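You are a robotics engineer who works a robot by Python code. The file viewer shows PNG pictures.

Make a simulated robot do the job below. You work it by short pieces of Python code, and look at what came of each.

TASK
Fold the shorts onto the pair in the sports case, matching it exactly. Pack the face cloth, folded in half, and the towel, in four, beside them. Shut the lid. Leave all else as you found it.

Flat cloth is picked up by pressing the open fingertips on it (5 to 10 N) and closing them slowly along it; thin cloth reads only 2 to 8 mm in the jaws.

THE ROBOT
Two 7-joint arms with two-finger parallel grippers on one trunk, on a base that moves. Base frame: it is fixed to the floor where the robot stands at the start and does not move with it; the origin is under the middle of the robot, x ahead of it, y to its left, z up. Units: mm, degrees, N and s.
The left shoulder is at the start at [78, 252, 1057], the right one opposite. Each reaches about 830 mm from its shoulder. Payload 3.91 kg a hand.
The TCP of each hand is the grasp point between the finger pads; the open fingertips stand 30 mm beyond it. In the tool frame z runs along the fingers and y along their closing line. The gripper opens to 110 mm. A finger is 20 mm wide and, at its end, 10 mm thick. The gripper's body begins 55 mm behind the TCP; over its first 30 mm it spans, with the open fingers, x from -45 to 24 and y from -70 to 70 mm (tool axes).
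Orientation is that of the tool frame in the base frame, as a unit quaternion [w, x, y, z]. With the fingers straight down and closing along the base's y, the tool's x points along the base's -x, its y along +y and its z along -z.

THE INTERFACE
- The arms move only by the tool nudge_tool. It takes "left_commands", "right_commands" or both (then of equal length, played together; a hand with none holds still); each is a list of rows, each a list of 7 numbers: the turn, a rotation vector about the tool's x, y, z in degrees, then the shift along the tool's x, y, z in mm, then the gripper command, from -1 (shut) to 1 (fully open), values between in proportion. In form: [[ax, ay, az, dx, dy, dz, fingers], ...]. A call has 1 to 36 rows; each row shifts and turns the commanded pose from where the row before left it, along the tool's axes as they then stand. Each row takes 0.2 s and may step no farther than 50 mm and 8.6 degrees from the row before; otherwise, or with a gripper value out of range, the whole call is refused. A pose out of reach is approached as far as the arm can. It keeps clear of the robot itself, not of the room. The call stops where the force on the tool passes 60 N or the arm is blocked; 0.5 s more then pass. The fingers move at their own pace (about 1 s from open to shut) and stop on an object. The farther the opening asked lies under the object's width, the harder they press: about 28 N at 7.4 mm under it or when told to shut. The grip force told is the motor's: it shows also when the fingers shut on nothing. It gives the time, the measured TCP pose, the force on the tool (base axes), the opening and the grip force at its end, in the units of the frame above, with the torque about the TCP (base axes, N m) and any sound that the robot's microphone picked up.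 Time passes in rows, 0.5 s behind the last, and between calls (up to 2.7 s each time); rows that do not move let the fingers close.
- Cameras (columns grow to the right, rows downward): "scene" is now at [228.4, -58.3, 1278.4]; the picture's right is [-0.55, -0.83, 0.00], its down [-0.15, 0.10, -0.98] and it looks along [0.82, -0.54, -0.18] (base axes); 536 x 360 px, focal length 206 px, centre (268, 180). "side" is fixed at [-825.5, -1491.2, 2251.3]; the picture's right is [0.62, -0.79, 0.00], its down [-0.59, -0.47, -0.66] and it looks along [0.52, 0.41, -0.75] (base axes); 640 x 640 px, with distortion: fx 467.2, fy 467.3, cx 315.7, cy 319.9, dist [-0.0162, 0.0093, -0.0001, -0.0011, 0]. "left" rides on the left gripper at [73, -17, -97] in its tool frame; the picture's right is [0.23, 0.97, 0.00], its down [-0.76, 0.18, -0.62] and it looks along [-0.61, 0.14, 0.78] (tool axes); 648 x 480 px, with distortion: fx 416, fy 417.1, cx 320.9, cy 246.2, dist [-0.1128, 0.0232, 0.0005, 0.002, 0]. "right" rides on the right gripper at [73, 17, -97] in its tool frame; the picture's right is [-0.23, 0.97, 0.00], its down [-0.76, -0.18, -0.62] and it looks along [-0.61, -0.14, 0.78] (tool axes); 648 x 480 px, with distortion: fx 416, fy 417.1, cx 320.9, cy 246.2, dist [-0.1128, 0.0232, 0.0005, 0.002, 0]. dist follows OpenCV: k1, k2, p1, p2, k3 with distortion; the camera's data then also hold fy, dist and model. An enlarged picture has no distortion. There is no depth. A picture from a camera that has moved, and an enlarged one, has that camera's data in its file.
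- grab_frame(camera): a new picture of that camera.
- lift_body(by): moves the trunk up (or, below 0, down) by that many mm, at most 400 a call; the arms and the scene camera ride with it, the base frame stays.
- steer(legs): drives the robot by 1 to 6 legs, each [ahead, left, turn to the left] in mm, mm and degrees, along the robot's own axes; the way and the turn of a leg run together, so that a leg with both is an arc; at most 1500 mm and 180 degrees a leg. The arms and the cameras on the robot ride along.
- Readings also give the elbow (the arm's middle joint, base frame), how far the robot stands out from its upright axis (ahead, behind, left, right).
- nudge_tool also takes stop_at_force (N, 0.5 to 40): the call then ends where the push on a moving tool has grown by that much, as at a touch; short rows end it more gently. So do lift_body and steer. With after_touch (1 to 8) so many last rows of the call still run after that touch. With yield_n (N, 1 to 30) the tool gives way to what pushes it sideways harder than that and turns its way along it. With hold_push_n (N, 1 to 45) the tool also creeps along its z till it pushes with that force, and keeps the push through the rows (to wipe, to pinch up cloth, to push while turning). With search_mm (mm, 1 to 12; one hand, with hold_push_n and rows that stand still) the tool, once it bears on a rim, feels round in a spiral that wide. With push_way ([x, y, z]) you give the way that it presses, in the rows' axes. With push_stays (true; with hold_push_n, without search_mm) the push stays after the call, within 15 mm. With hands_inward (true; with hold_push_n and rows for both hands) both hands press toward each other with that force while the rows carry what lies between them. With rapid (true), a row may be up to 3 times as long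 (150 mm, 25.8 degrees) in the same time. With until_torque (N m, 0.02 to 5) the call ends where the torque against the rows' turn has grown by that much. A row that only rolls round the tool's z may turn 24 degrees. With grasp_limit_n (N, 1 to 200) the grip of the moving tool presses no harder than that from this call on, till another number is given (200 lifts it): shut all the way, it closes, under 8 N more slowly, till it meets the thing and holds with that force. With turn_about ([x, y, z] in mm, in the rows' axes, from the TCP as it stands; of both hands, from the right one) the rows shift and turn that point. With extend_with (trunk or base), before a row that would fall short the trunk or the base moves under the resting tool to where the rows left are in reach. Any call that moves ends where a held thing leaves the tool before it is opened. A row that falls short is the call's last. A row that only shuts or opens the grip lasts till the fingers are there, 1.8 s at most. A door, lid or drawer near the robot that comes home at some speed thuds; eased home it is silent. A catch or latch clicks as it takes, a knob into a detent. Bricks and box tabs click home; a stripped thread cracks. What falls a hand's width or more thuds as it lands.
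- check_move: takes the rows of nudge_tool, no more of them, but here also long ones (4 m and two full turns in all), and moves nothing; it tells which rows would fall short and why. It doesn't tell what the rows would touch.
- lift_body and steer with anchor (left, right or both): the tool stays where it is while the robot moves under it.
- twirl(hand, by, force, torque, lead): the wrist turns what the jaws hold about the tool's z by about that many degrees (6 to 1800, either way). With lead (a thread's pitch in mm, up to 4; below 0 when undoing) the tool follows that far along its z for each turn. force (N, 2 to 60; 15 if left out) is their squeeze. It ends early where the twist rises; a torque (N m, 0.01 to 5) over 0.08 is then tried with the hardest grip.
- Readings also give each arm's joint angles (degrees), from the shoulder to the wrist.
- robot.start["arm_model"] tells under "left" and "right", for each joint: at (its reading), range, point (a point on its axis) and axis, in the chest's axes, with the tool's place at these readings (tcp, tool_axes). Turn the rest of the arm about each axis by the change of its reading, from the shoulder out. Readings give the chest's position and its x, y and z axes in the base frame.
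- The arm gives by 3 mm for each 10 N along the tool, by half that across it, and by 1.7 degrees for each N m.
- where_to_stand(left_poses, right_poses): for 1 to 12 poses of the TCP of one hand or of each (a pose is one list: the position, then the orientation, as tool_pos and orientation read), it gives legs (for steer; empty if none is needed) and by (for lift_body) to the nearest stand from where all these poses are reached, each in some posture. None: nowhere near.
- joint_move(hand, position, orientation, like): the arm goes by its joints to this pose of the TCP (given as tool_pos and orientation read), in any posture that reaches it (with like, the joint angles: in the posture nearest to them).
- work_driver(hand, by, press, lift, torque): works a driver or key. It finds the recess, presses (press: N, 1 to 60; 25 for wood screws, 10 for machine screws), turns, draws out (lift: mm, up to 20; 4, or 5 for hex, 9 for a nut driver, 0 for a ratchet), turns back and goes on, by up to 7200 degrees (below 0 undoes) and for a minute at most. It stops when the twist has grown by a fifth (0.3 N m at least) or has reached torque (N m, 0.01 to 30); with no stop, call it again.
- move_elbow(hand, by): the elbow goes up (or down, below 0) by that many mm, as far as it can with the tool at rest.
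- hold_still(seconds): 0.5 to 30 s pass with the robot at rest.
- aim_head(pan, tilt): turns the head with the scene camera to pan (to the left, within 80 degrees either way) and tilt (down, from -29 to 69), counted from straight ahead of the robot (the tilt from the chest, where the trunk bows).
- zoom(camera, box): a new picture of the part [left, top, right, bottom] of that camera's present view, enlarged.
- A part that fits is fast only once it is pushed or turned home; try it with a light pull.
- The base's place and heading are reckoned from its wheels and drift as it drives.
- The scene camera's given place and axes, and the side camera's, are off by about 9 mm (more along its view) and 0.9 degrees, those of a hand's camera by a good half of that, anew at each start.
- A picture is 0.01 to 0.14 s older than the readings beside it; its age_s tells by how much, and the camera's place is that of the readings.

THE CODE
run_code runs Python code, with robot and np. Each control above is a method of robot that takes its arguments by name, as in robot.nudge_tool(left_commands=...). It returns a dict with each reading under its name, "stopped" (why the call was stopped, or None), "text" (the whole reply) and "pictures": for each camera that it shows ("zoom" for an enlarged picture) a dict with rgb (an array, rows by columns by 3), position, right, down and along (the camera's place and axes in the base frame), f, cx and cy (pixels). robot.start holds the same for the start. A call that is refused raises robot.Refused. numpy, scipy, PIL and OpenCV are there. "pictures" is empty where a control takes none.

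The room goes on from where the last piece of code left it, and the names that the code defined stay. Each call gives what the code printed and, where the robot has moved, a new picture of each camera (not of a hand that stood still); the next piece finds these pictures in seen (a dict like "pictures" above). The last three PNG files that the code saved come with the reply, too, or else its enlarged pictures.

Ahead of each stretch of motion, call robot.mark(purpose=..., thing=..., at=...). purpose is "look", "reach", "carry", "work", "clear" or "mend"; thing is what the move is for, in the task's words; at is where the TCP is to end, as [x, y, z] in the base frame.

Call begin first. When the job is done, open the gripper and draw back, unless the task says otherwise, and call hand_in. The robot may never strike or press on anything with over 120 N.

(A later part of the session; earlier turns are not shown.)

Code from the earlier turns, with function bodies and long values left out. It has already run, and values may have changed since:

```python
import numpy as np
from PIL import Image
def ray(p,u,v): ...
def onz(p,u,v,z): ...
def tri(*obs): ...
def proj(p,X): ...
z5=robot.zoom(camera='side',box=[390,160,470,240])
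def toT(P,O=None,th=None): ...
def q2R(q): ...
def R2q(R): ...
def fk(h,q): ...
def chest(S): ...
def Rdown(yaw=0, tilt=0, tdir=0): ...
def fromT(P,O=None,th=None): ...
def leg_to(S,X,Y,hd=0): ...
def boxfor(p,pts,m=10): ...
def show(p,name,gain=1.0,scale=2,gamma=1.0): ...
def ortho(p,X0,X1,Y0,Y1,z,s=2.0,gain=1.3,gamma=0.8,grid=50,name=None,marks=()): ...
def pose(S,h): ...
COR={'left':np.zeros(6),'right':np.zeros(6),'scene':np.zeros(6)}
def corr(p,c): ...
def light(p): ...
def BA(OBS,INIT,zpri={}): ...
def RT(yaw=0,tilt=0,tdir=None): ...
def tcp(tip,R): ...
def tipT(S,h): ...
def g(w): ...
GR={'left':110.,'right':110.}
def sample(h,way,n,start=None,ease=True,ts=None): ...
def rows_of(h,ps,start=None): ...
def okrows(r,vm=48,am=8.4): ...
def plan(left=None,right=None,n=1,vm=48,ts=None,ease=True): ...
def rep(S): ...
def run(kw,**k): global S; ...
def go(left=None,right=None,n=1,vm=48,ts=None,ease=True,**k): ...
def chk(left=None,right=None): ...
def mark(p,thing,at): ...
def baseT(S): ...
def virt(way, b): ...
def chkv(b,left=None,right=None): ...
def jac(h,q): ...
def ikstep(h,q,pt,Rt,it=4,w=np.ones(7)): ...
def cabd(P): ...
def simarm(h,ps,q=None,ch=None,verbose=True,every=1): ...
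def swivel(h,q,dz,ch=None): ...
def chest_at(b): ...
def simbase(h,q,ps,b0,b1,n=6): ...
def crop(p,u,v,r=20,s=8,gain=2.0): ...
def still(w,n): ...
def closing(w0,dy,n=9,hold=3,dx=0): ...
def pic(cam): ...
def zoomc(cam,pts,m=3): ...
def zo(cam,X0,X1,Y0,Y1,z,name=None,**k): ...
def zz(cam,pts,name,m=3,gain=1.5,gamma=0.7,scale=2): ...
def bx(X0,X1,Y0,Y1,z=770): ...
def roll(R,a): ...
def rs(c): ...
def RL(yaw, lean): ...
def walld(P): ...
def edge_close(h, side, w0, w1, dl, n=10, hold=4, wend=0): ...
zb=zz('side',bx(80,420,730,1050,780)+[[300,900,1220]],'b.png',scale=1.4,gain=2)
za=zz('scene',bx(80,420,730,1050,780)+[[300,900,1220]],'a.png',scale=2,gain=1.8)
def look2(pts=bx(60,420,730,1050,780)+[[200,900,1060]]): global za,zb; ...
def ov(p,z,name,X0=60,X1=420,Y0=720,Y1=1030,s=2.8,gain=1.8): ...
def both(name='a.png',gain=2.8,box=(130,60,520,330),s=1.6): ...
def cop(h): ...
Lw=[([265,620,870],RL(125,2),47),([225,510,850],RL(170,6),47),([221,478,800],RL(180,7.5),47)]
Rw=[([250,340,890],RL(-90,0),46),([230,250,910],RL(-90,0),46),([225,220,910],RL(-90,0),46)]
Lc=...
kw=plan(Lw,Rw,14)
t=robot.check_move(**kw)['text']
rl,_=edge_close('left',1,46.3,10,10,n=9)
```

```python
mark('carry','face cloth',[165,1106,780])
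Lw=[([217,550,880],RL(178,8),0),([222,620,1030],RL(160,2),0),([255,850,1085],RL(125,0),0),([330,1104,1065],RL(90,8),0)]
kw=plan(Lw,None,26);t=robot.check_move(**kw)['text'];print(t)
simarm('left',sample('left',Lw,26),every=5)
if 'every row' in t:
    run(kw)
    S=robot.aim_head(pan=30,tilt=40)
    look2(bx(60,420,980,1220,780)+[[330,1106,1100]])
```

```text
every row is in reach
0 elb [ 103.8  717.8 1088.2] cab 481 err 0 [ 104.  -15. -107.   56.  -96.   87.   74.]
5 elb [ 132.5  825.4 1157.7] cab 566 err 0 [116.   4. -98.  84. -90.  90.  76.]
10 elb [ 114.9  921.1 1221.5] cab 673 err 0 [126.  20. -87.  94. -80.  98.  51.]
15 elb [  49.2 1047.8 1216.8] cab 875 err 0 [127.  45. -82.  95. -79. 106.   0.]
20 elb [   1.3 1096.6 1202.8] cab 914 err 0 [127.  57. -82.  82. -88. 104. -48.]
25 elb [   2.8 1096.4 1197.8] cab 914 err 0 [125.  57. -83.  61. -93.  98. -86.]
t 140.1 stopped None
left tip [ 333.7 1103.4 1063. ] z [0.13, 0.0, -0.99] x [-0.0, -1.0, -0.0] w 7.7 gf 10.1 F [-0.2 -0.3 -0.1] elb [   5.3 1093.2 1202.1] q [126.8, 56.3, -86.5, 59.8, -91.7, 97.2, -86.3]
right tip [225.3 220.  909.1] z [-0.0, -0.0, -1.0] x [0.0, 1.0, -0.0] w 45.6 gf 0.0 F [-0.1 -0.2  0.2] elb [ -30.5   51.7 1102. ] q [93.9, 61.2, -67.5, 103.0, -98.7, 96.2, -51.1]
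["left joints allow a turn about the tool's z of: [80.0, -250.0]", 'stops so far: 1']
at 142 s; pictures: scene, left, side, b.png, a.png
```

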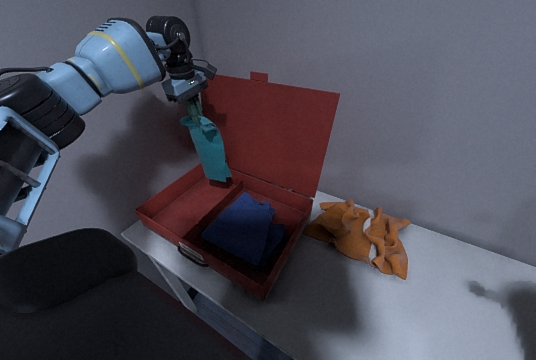

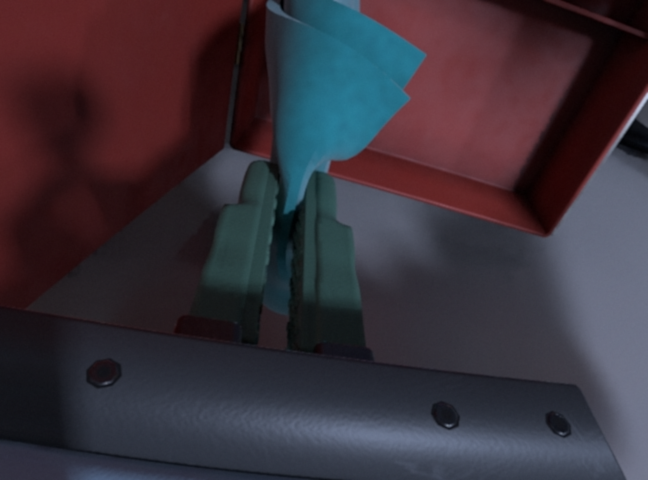

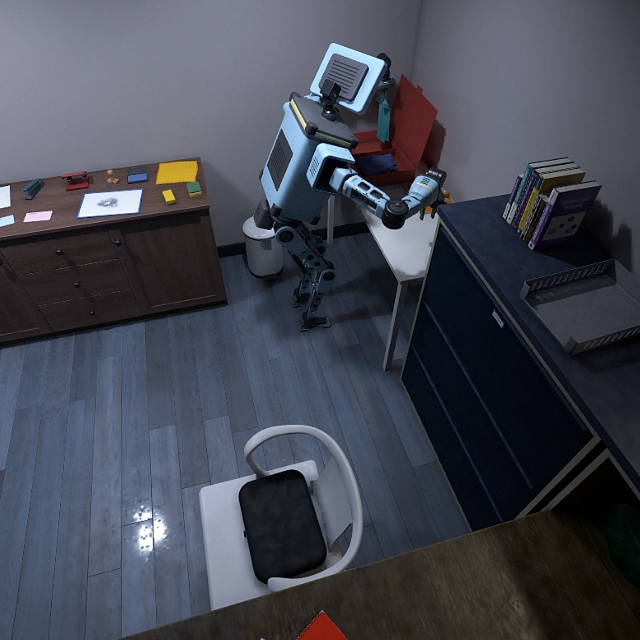

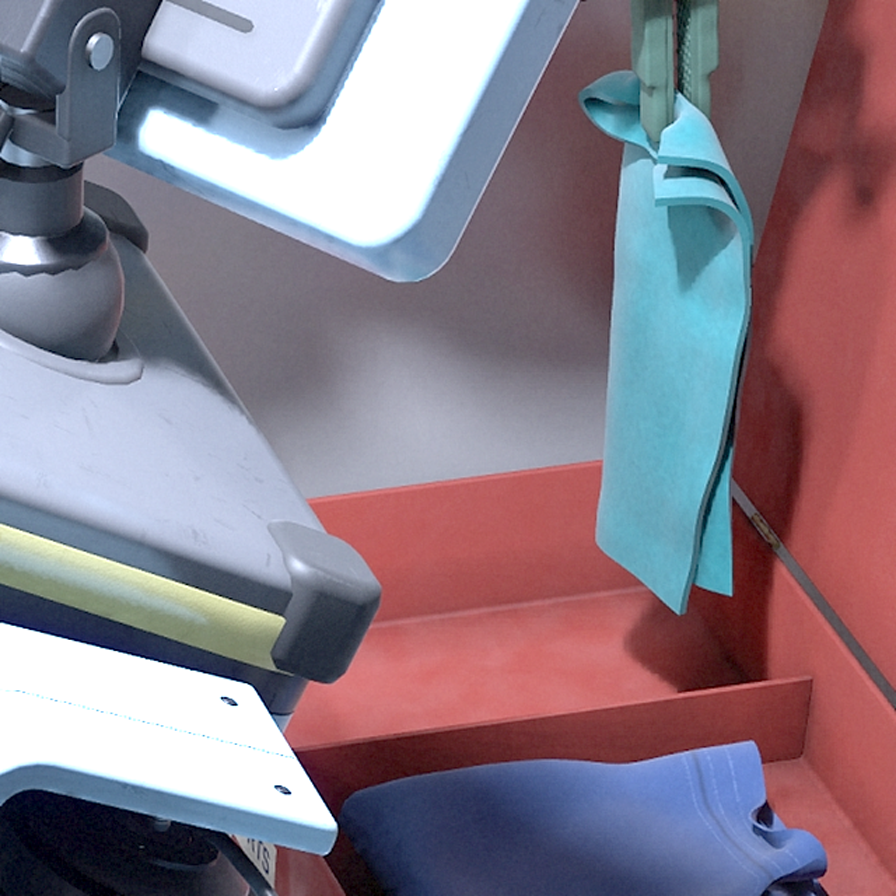

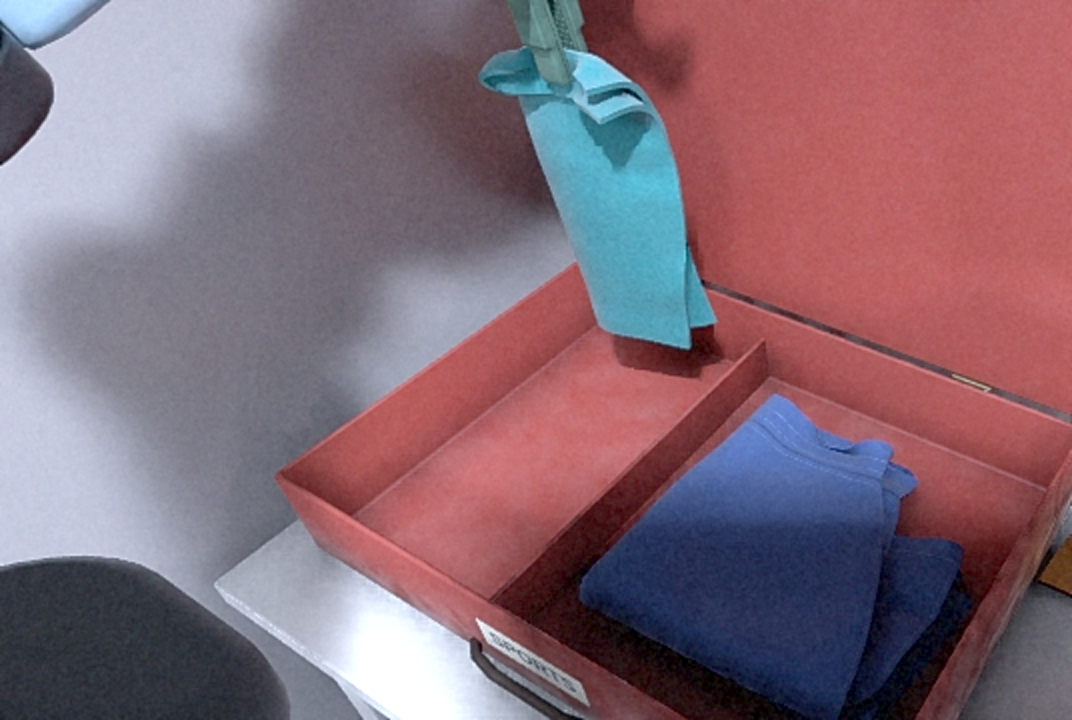

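```python
for n,a,b in [('fold corner',(598,327),(597,541)),('open near',(690,349),(683,613)),('open far',(715,323),(732,596)),('div back top',(765,340),(811,678))]:
    x,e=tri((za,a[0]/2,a[1]/2),(zb,b[0]/1.4,b[1]/1.4));print(n,toT(x),e)
for n,uv,z in[('FL top',(277,476),842),('floor FL',(357,513),765),('floor BL',(595,327),765),('div front',(492,600),815)]: print(n,toT(onz(za,uv[0]/2,uv[1]/2,z)))
```

```text
fold corner [ 323.  1126.6  840. ] [1.5, 1.5]
open near [ 336.6 1040.8  842.8] [2.0, 2.0]
open far [ 359.9 1032.7  854.1] [0.4, 0.4]
div back top [ 403.1 1018.6  810.5] [0.8, 0.8]
FL top [  89. 1205.  842.]
floor FL [ 122.  1207.9  765. ]
floor BL [ 380.6 1204.5  765. ]
div front [ 100.8 1019.2  815. ]
at 142 s; pictures: none, as the robot has not moved
```

```python
Lw=[([362,1122,1020],RL(90,12),0),([356,1122,985],RL(90,15),0),([290,1118,945],RL(90,18),0),([210,1114,865],RL(90,15),0),([162,1111,790],RL(90,8),0)]
kw=plan(Lw,None,22);t=robot.check_move(**kw)['text'];print(t)
simarm('left',sample('left',Lw,22),every=4)
if 'every row' in t:
    run(kw);look2(bx(60,420,980,1220,780)+[[160,1106,880]])
```

```text
every row is in reach
0 elb [  10.3 1090.4 1200.1] cab 914 err 0 [126.  55. -87.  57. -92.  95. -88.]
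4 elb [   7.4 1095.4 1178.5] cab 914 err 0 [120.  57. -86.  57. -92.  85. -89.]
8 elb [ -59.  1137.6 1156.8] cab 914 err 0 [114.  70. -87.  79. -93.  75. -81.]
12 elb [-120.4 1159.3 1148.8] cab 914 err 0 [109.  82. -90.  95. -96.  68. -75.]
16 elb [-146.5 1164.5 1144.2] cab 914 err 0 [104.  86. -94. 101. -98.  62. -73.]
20 elb [-145.6 1164.1 1138. ] cab 914 err 0 [ 99.  85. -98. 101. -99.  59. -72.]
21 elb [-144.2 1163.7 1136.5] cab 914 err 0 [ 99.  85. -99. 100. -99.  58. -72.]
t 147.7 stopped None
left tip [ 161.3 1110.5  790.2] z [0.14, -0.0, -0.99] x [-0.0, -1.0, 0.0] w 7.4 gf 10.1 F [-0.3  0.1  0. ] elb [-145.1 1163.8 1135. ] q [93.9, 85.2, -93.5, 100.2, -98.8, 58.7, -72.1]
right tip [225.3 220.1 909.1] z [-0.0, 0.0, -1.0] x [0.0, 1.0, 0.0] w 45.6 gf 0.0 F [-0.1 -0.1  0. ] elb [ -30.5   51.7 1102. ] q [93.9, 61.2, -67.5, 103.0, -98.7, 96.2, -51.1]
["left joints allow a turn about the tool's z of: [100.0, -240.0]", 'stops so far: 1']
at 148 s; pictures: scene, left, side, b.png, a.png
```

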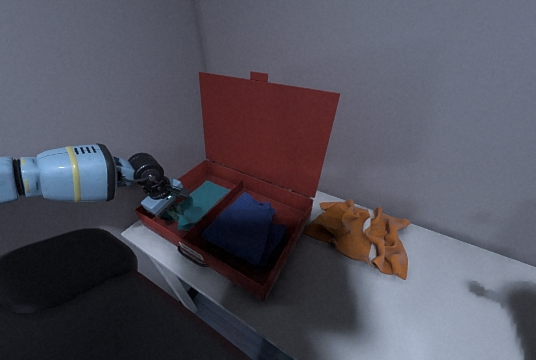

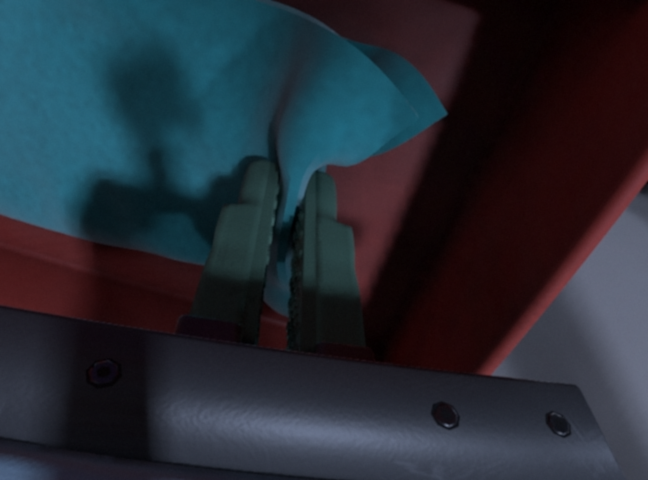

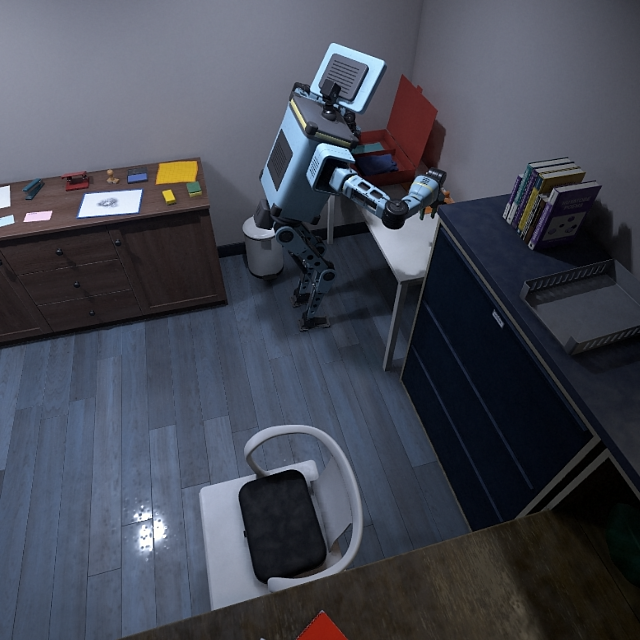

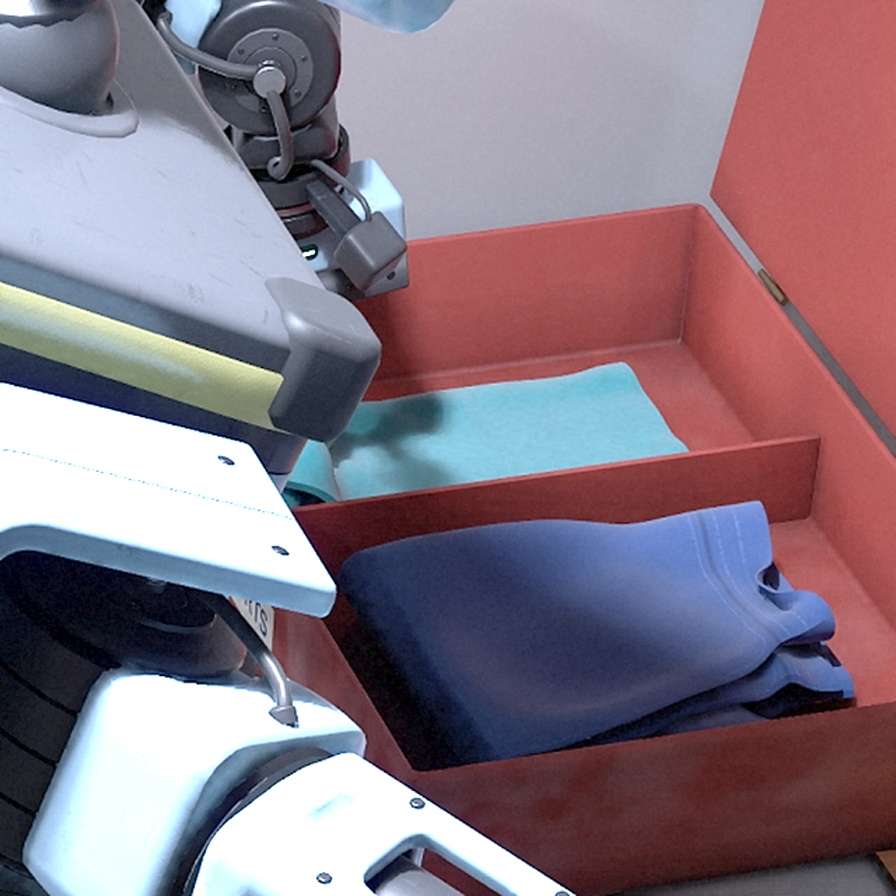

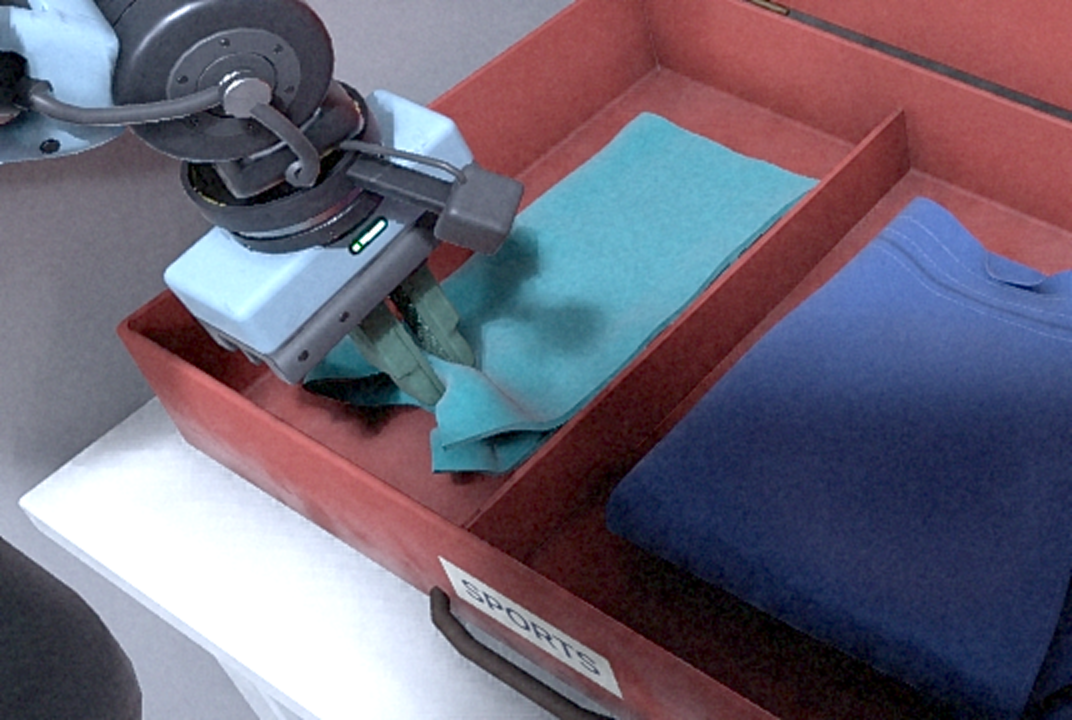

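```python
mark('clear','face cloth',[200,950,930])
Lw=[([146,1111,786],RL(90,3),44),([146,1111,800],RL(90,2),44),([155,1105,875],RL(90,0),44),([200,950,935],RL(85,0),44)]
kw=plan(Lw,None,15,ts=[0,4,5.5,9,15],ease=False);t=robot.check_move(**kw)['text'];print(t)
if 'every row' in t:
    run(kw);look2(bx(60,420,980,1220,780)+[[160,1106,880]])
```

```text
every row is in reach
t 151.2 stopped None
left tip [199.4 949.6 935.1] z [0.0, 0.01, -1.0] x [-0.09, -1.0, -0.01] w 43.7 gf 0.1 F [ 0.1 -0.1 -0.3] elb [ -48.1 1132.  1155. ] q [113.4, 68.4, -88.8, 110.3, -91.0, 90.4, -52.7]
right tip [225.5 220.  909.1] z [-0.0, -0.0, -1.0] x [0.0, 1.0, -0.0] w 45.6 gf 0.0 F [-0.1  0.1  0.1] elb [ -30.5   51.7 1102. ] q [93.8, 61.2, -67.6, 103.0, -98.7, 96.2, -51.1]
["left joints allow a turn about the tool's z of: [120.0, -220.0]", 'stops so far: 1']
at 151 s; pictures: scene, left, side, b.png, a.png
```

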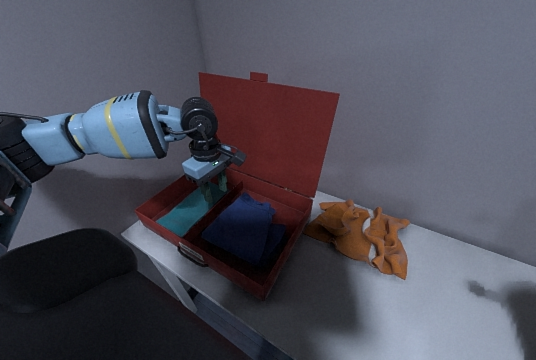

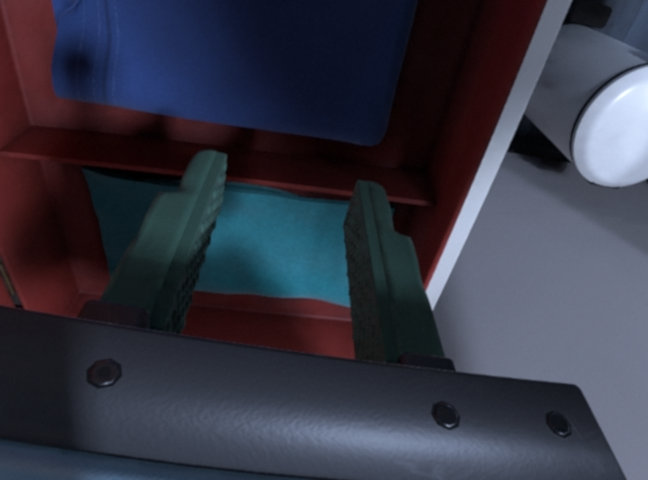

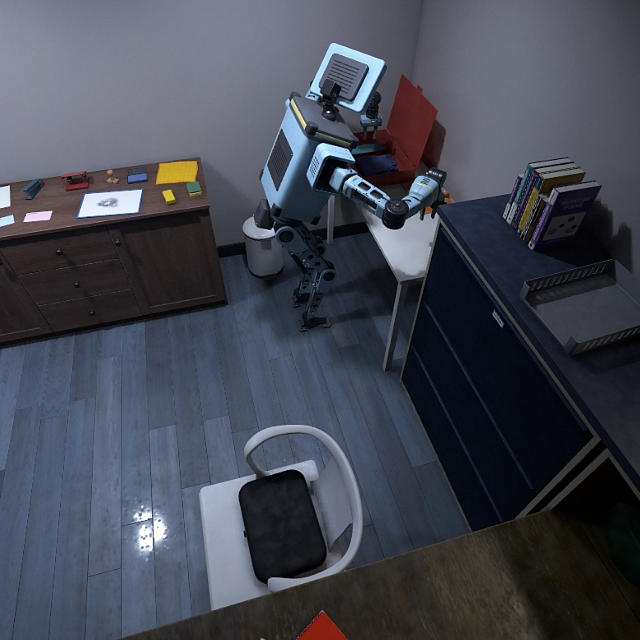

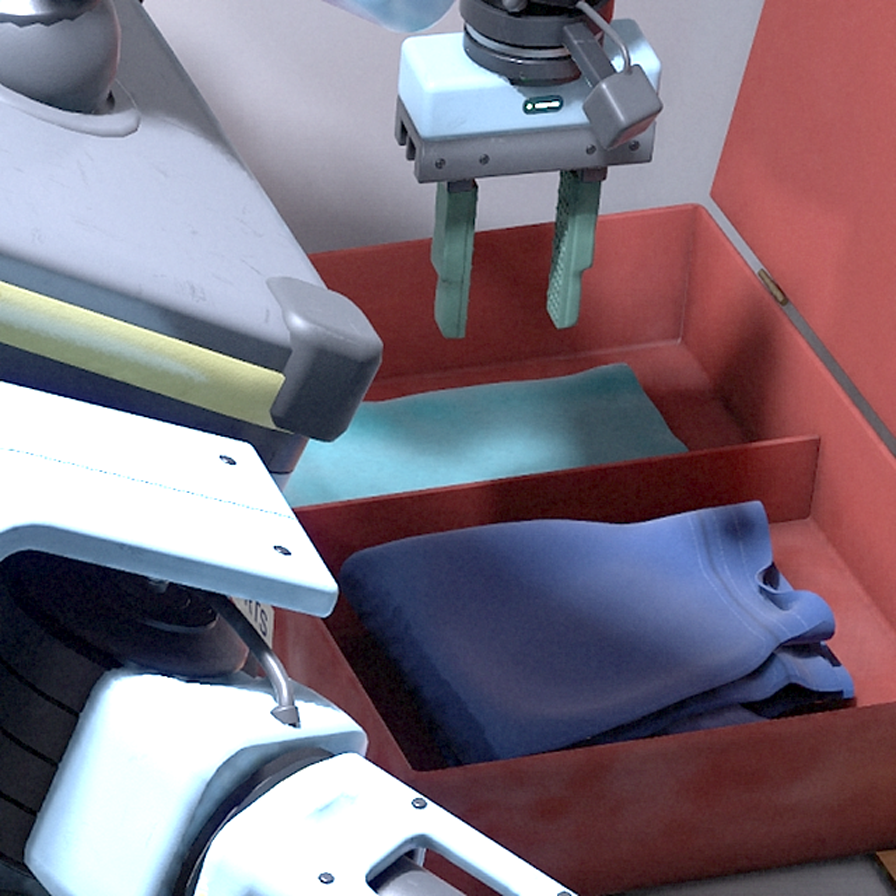

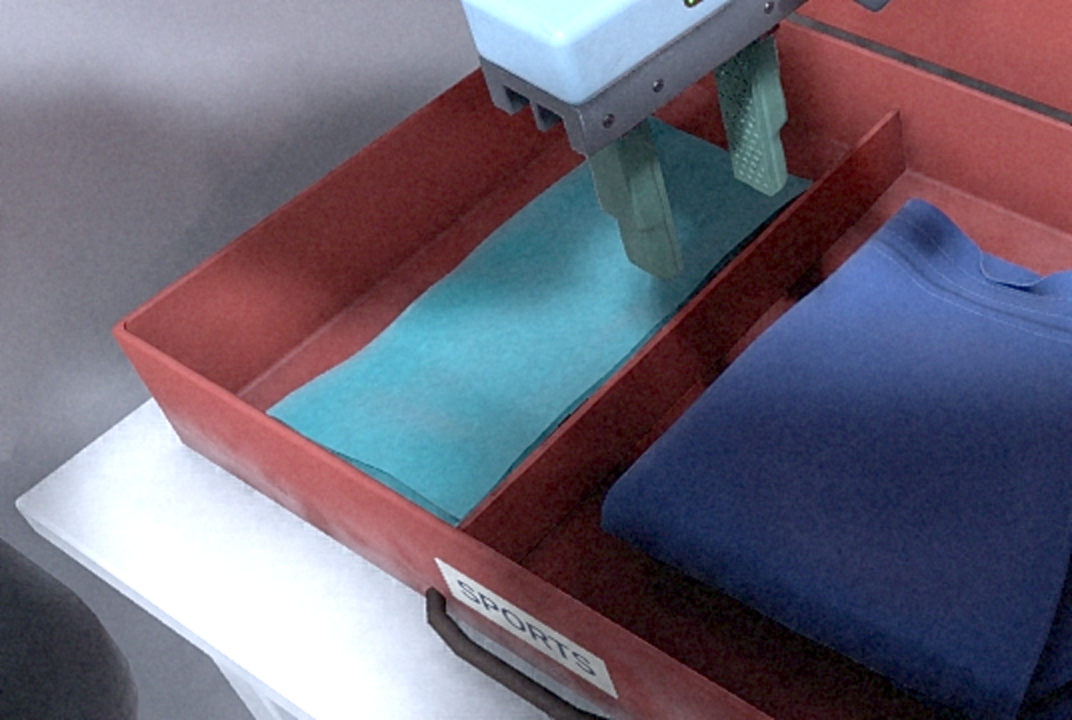

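```python
robot.mark(purpose='look',thing='towel')
S=robot.aim_head(pan=-8,tilt=43)
TS=zz('scene',bx(300,540,425,735,780),'a.png',m=2,scale=2.4,gain=1.7)
TD=zz('side',bx(300,540,425,735,780),'b.png',m=2,scale=1.5,gain=1.5)
show(corr(z5['pictures']['zoom'],COR['side']),'c.png',1.5,1.6,0.7)
```

```text
at 153 s; pictures: scene, side, a.png, b.png, c.png
```

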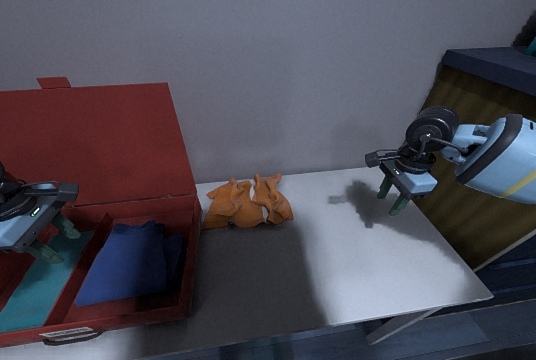

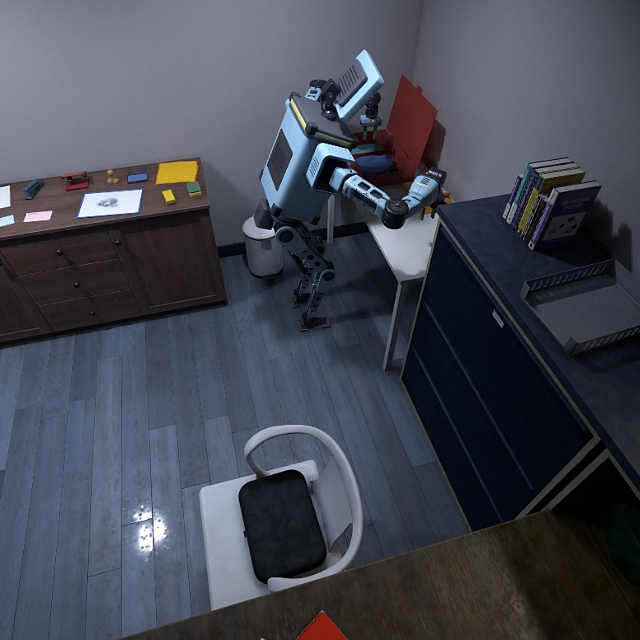

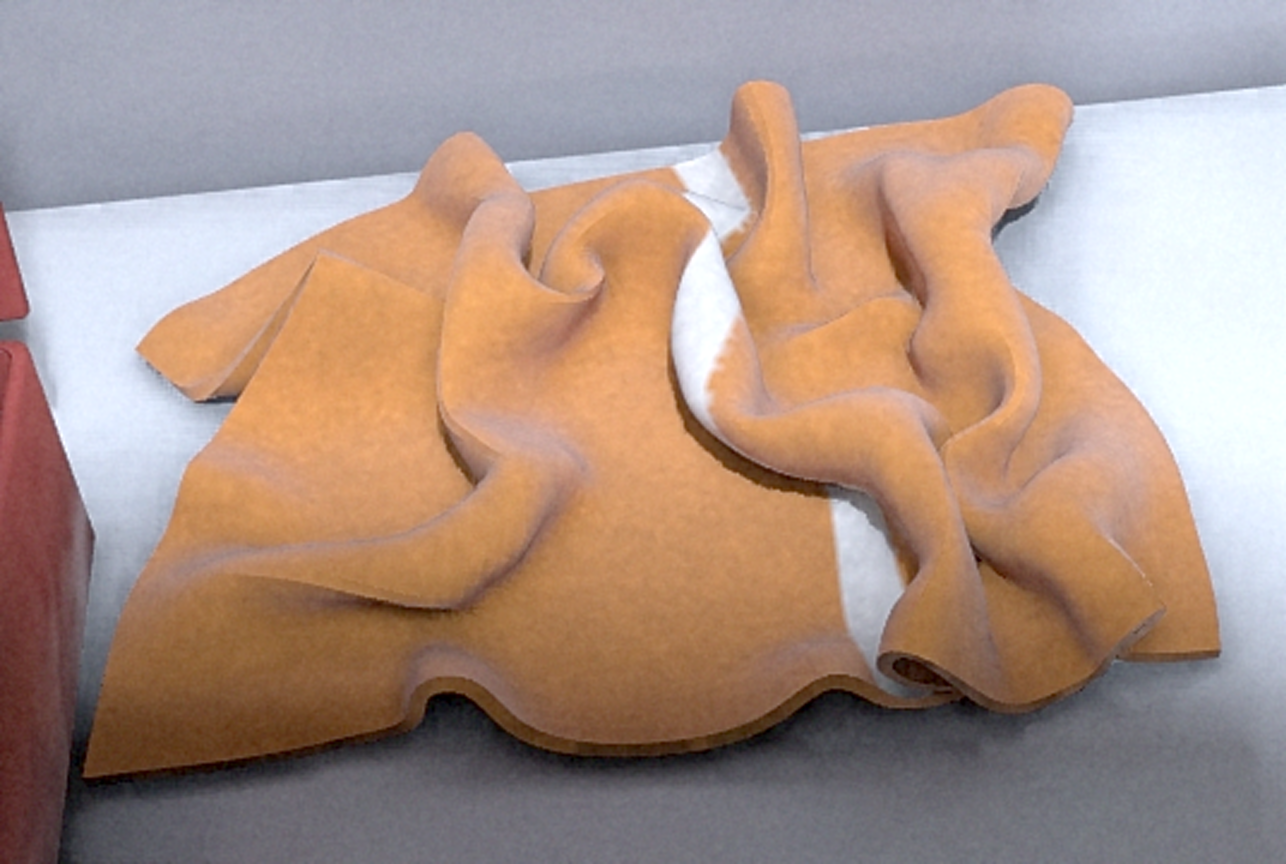

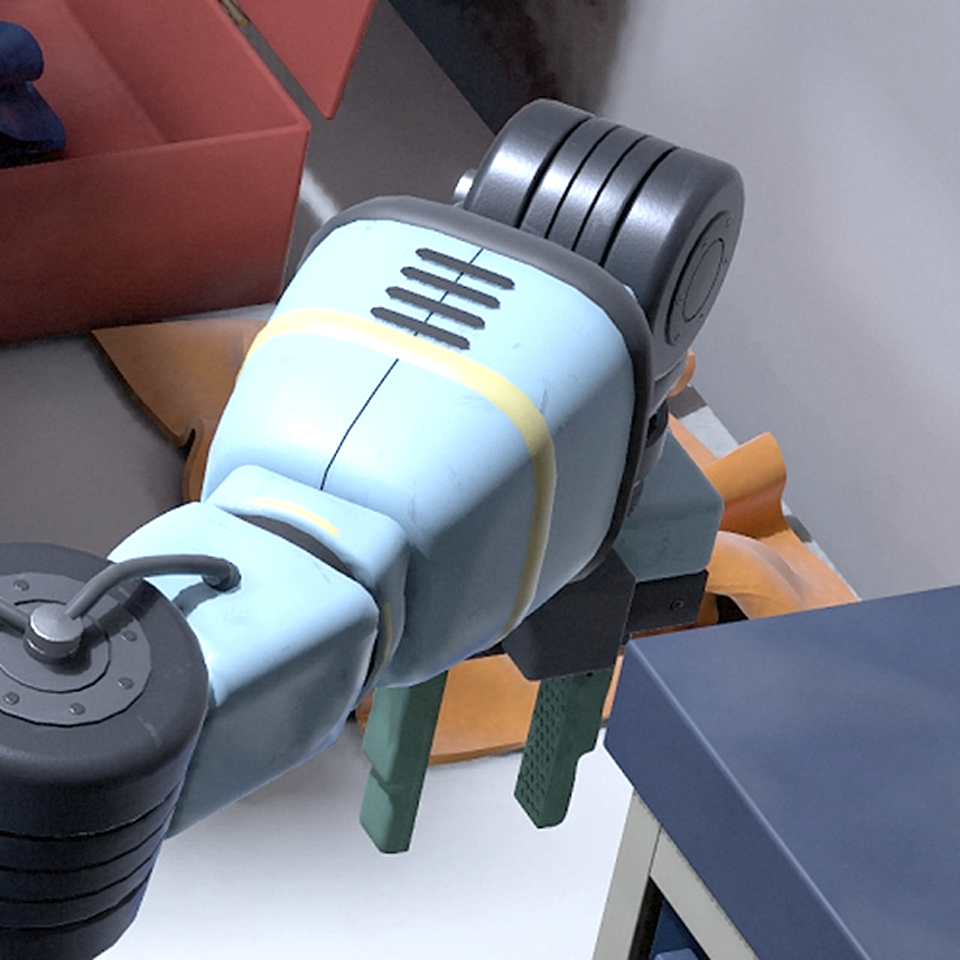

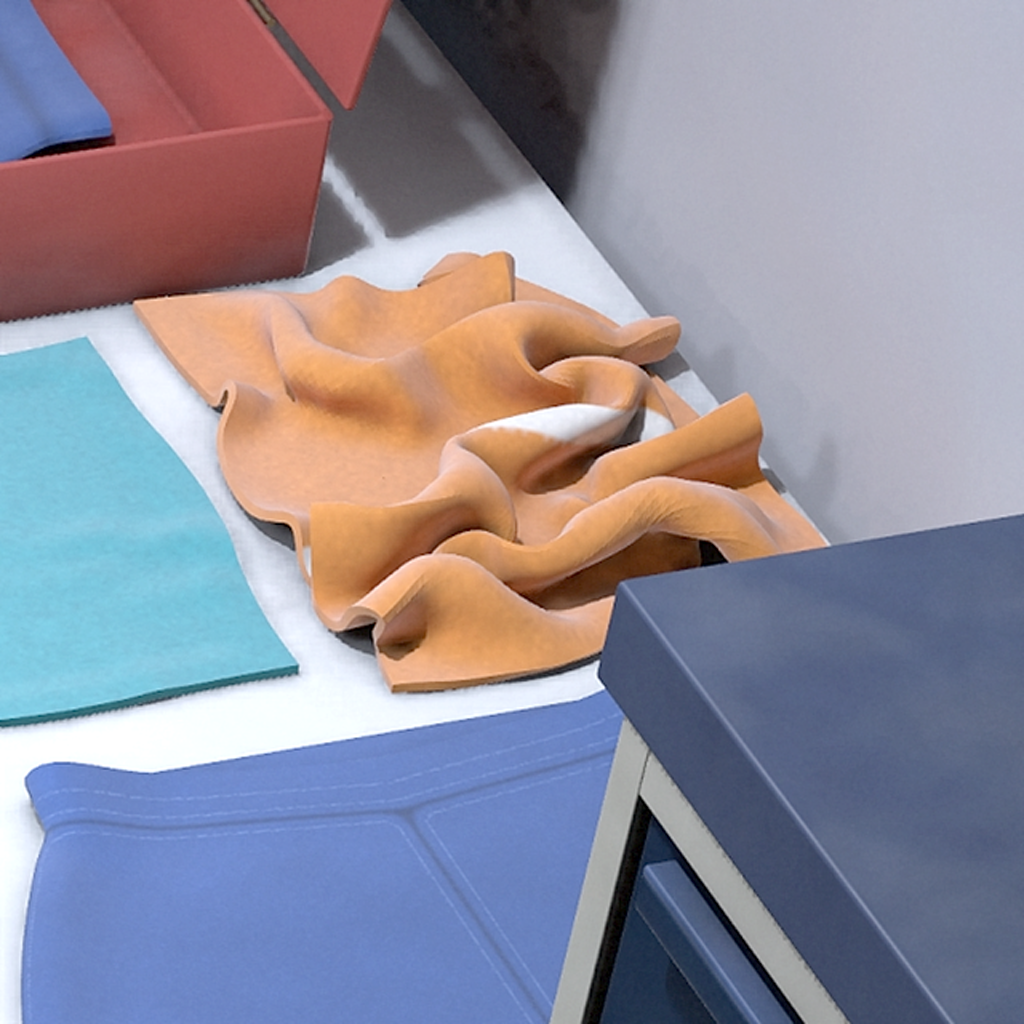

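```python
mark('reach','towel',[336,686,765])
Lw=[([280,780,920],RL(90,2),41),([330,688,870],RL(90,4),41),([335,684,820],RL(90,4.5),41)]
Rw=[([280,340,900],RL(-90,-2),41),([325,435,865],RL(-90,-4),41),([330,444,820],RL(-90,-4.5),41)]
kw=plan(Lw,Rw,12);t=robot.check_move(**kw)['text'];print(t)
print(simarm('right',sample('right',Rw,10),every=4)[1])
if 'every row' in t:
    run(kw)
    a=ortho(pic('left'),280,400,640,750,764,s=5.5,gain=2,grid=10);b=ortho(pic('right'),280,400,400,510,764,s=5.5,gain=2,grid=10)
    Image.fromarray(np.hstack([a,b])).save('a.png')
```

```text
every row is in reach
0 elb [ -17.7   60.4 1098.9] cab 136 err 0 [ 94.  58. -68. 102. -99.  96. -49.]
4 elb [  57.2  137.8 1082.3] cab 174 err 0 [  97.   40.  -71.   93. -105.   97.  -40.]
8 elb [  95.2  222.7 1058.2] cab 258 err 0 [  95.   23.  -75.   77. -112.   90.  -39.]
9 elb [  93.5  227.1 1048.6] cab 262 err 0 [  93.   23.  -76.   76. -114.   87.  -40.]
135.54475395411183
t 155.5 stopped None
left tip [334.3 683.2 820.5] z [0.07, 0.0, -1.0] x [0.0, -1.0, -0.0] w 40.6 gf 0.0 F [-0.1 -0.2  0.2] elb [ 118.1  911.8 1093. ] q [103.6, 18.9, -92.7, 71.9, -101.7, 78.3, -34.9]
right tip [330.1 445.1 821. ] z [0.07, 0.01, -1.0] x [0.0, 1.0, 0.01] w 42.5 gf 0.1 F [-0.2 -0.4 -0.1] elb [  92.6  227.9 1048. ] q [93.3, 22.6, -75.5, 75.3, -113.7, 87.5, -40.1]
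["left joints allow a turn about the tool's z of: [130.0, -210.0]", "right joints allow a turn about the tool's z of: [240.0, -130.0]", 'stops so far: 1']
at 155 s; pictures: scene, right, left, side, a.png
```

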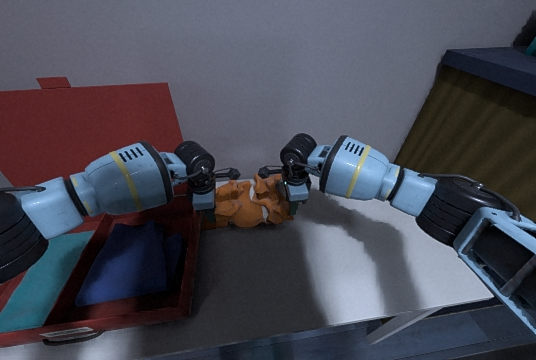

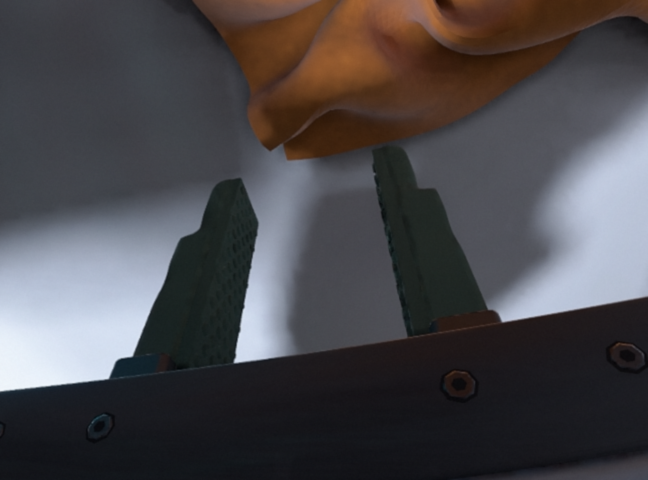

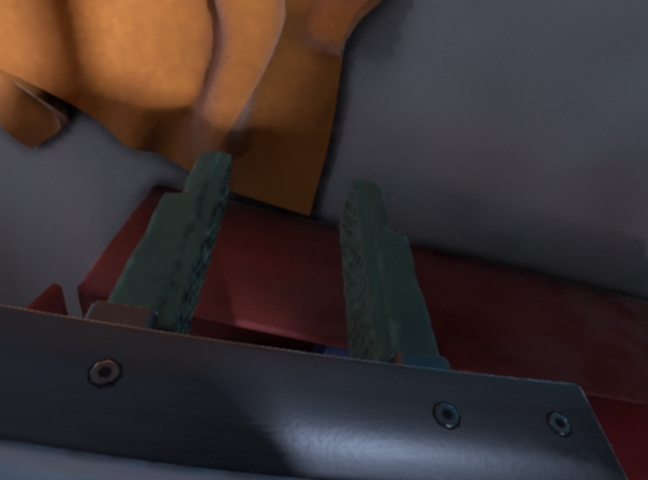

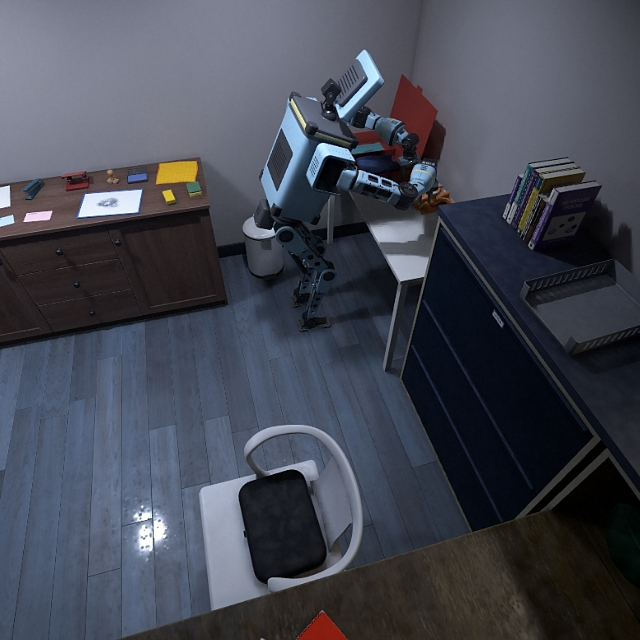

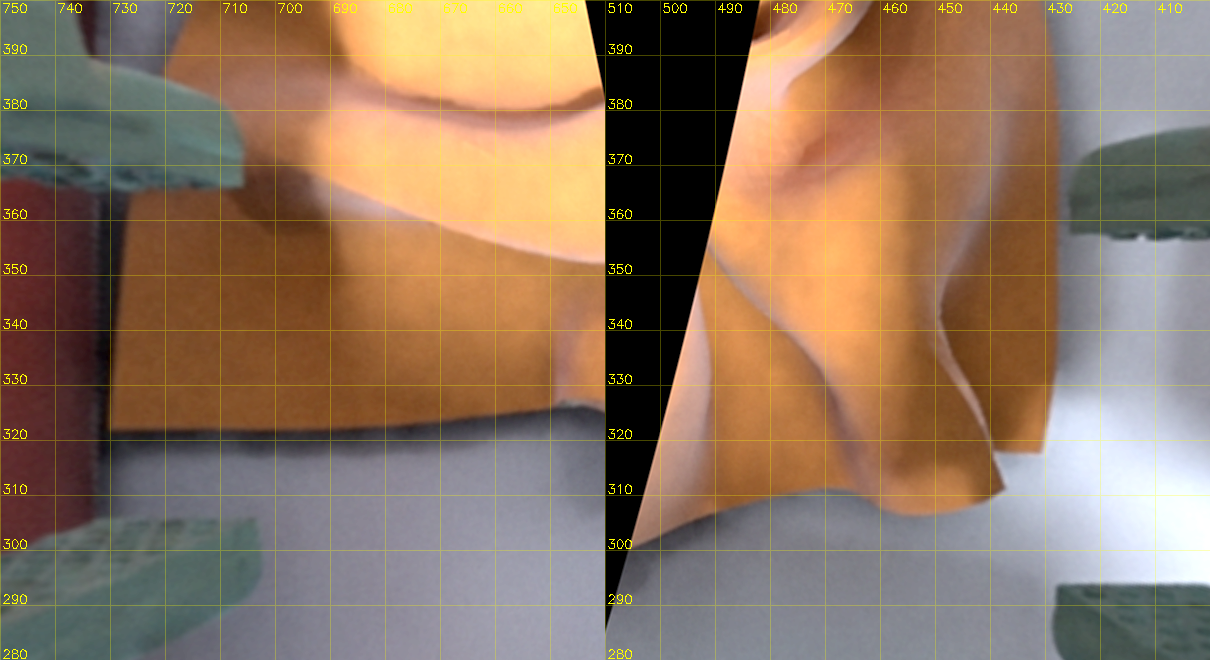

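```python
go(left=[([335,686,776],RL(90,5),36)],right=[([330.5,442,776],RL(-90,-5.5),36)],n=5,stop_at_force=12)
run(dict(left_commands=still(36,8),right_commands=still(36,8)),hold_push_n=6)
for h in GR: print(h,cop(h))
both(gain=2)
```

```text
t 157.8 stopped None
left tip [335.1 685.1 776.2] z [0.08, -0.0, -1.0] x [0.0, -1.0, 0.0] w 37.7 gf 0.1 F [0.  0.  0.3] elb [ 113.4  906.1 1071.2] q [99.7, 17.8, -94.1, 68.6, -104.3, 73.8, -35.9]
right tip [330.9 441.1 776.1] z [0.1, -0.0, -1.0] x [0.0, 1.0, -0.0] w 36.5 gf 0.1 F [-0.2 -0.1  0.2] elb [  86.   230.3 1028.9] q [89.8, 22.2, -77.4, 73.0, -117.1, 82.0, -40.7]
["left joints allow a turn about the tool's z of: [130.0, -210.0]", "right joints allow a turn about the tool's z of: [240.0, -130.0]", 'stops so far: 1']
t 160.0 stopped None
left tip [336.6 684.9 762.9] z [0.09, -0.01, -1.0] x [-0.0, -1.0, 0.01] w 34.8 gf 0.1 F [-0.  -0.6  4.3] elb [ 112.1  901.1 1063.9] q [98.4, 17.0, -94.4, 66.6, -104.9, 72.2, -37.0]
right tip [332.1 441.  765.4] z [0.1, -0.0, -1.0] x [0.0, 1.0, -0.0] w 36.5 gf 0.1 F [-0.4 -0.8  7.1] elb [  85.8  234.  1025.2] q [89.1, 21.5, -77.7, 71.2, -117.5, 80.8, -41.6]
["left joints allow a turn about the tool's z of: [130.0, -230.0]", "right joints allow a turn about the tool's z of: [240.0, -130.0]", 'stops so far: 1']
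left [32.2 -3.6]
right [-17.2  -1.9]
at 160 s; pictures: scene, right, left, side, a.png
```

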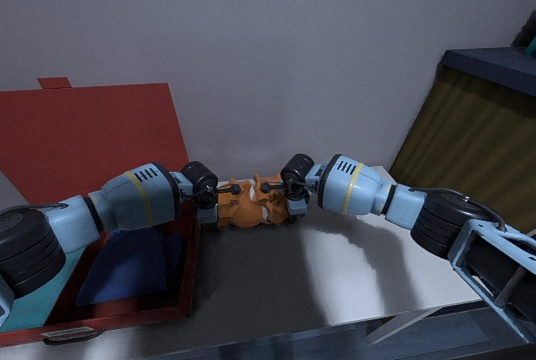

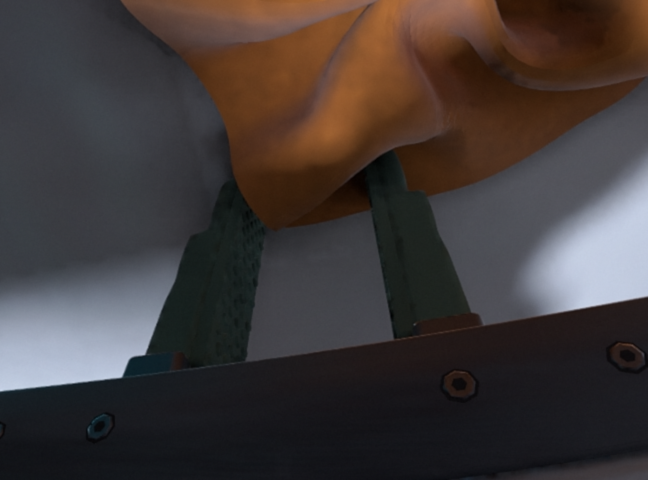

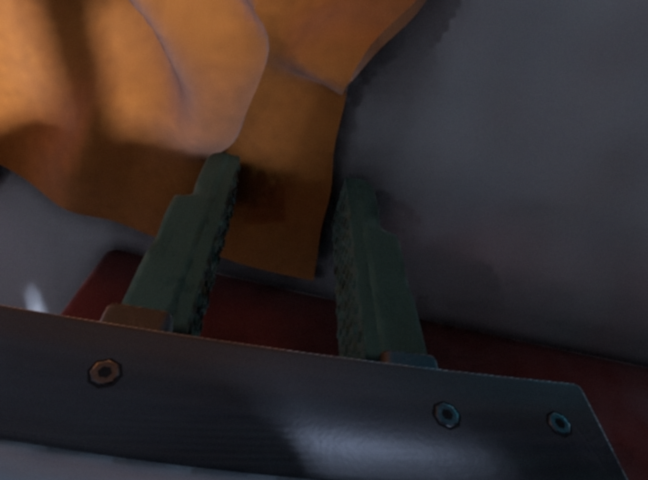

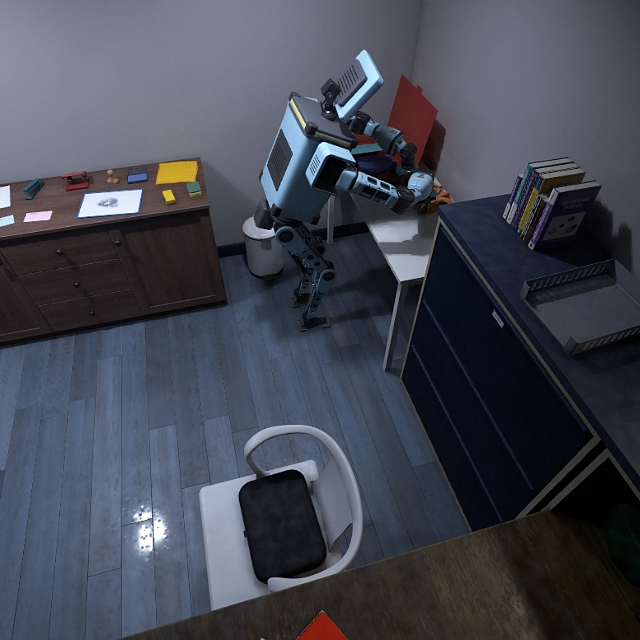

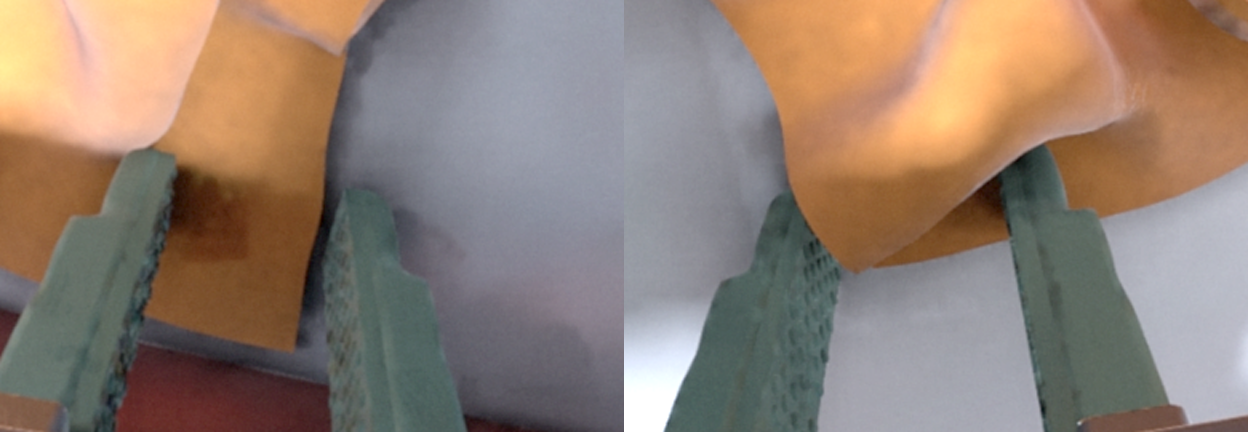

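```python
mark('work','towel',[331,385,765])
rl,_=edge_close('left',1,34.8,34.8,2.2,n=2,hold=8,wend=34.8)
t,R=pose(S,'right');R2=RL(-90,-3)
p0=tipT(S,'right');ps=[(tcp(p0,R2),R2,36.5)]*2+[(tcp(p0+[0,-55*(i+1)/7,0],R2),R2,36.5) for i in range(7)];ps+=ps[-1:]
run(dict(left_commands=rl,right_commands=rows_of('right',ps)),hold_push_n=5)
for h in GR: print(h,cop(h))
both(gain=2)
```

```text
t 162.2 stopped None
left tip [336.4 684.5 763.9] z [0.13, -0.01, -0.99] x [-0.0, -1.0, 0.01] w 34.8 gf 0.1 F [-0.  -1.5  5.8] elb [ 111.   907.8 1064. ] q [98.5, 18.2, -94.9, 69.6, -107.1, 70.9, -34.5]
right tip [332.2 386.7 765. ] z [0.06, 0.0, -1.0] x [-0.0, 1.0, 0.0] w 36.5 gf 0.1 F [-0.2  1.4  4. ] elb [  76.3  203.2 1029.2] q [89.0, 27.1, -76.7, 71.1, -114.1, 81.1, -47.8]
["left joints allow a turn about the tool's z of: [140.0, -230.0]", "right joints allow a turn about the tool's z of: [240.0, -120.0]", 'stops so far: 1']
left [-11.    8.2]
right [23.2 -6.5]
at 162 s; pictures: scene, right, side, a.png
```

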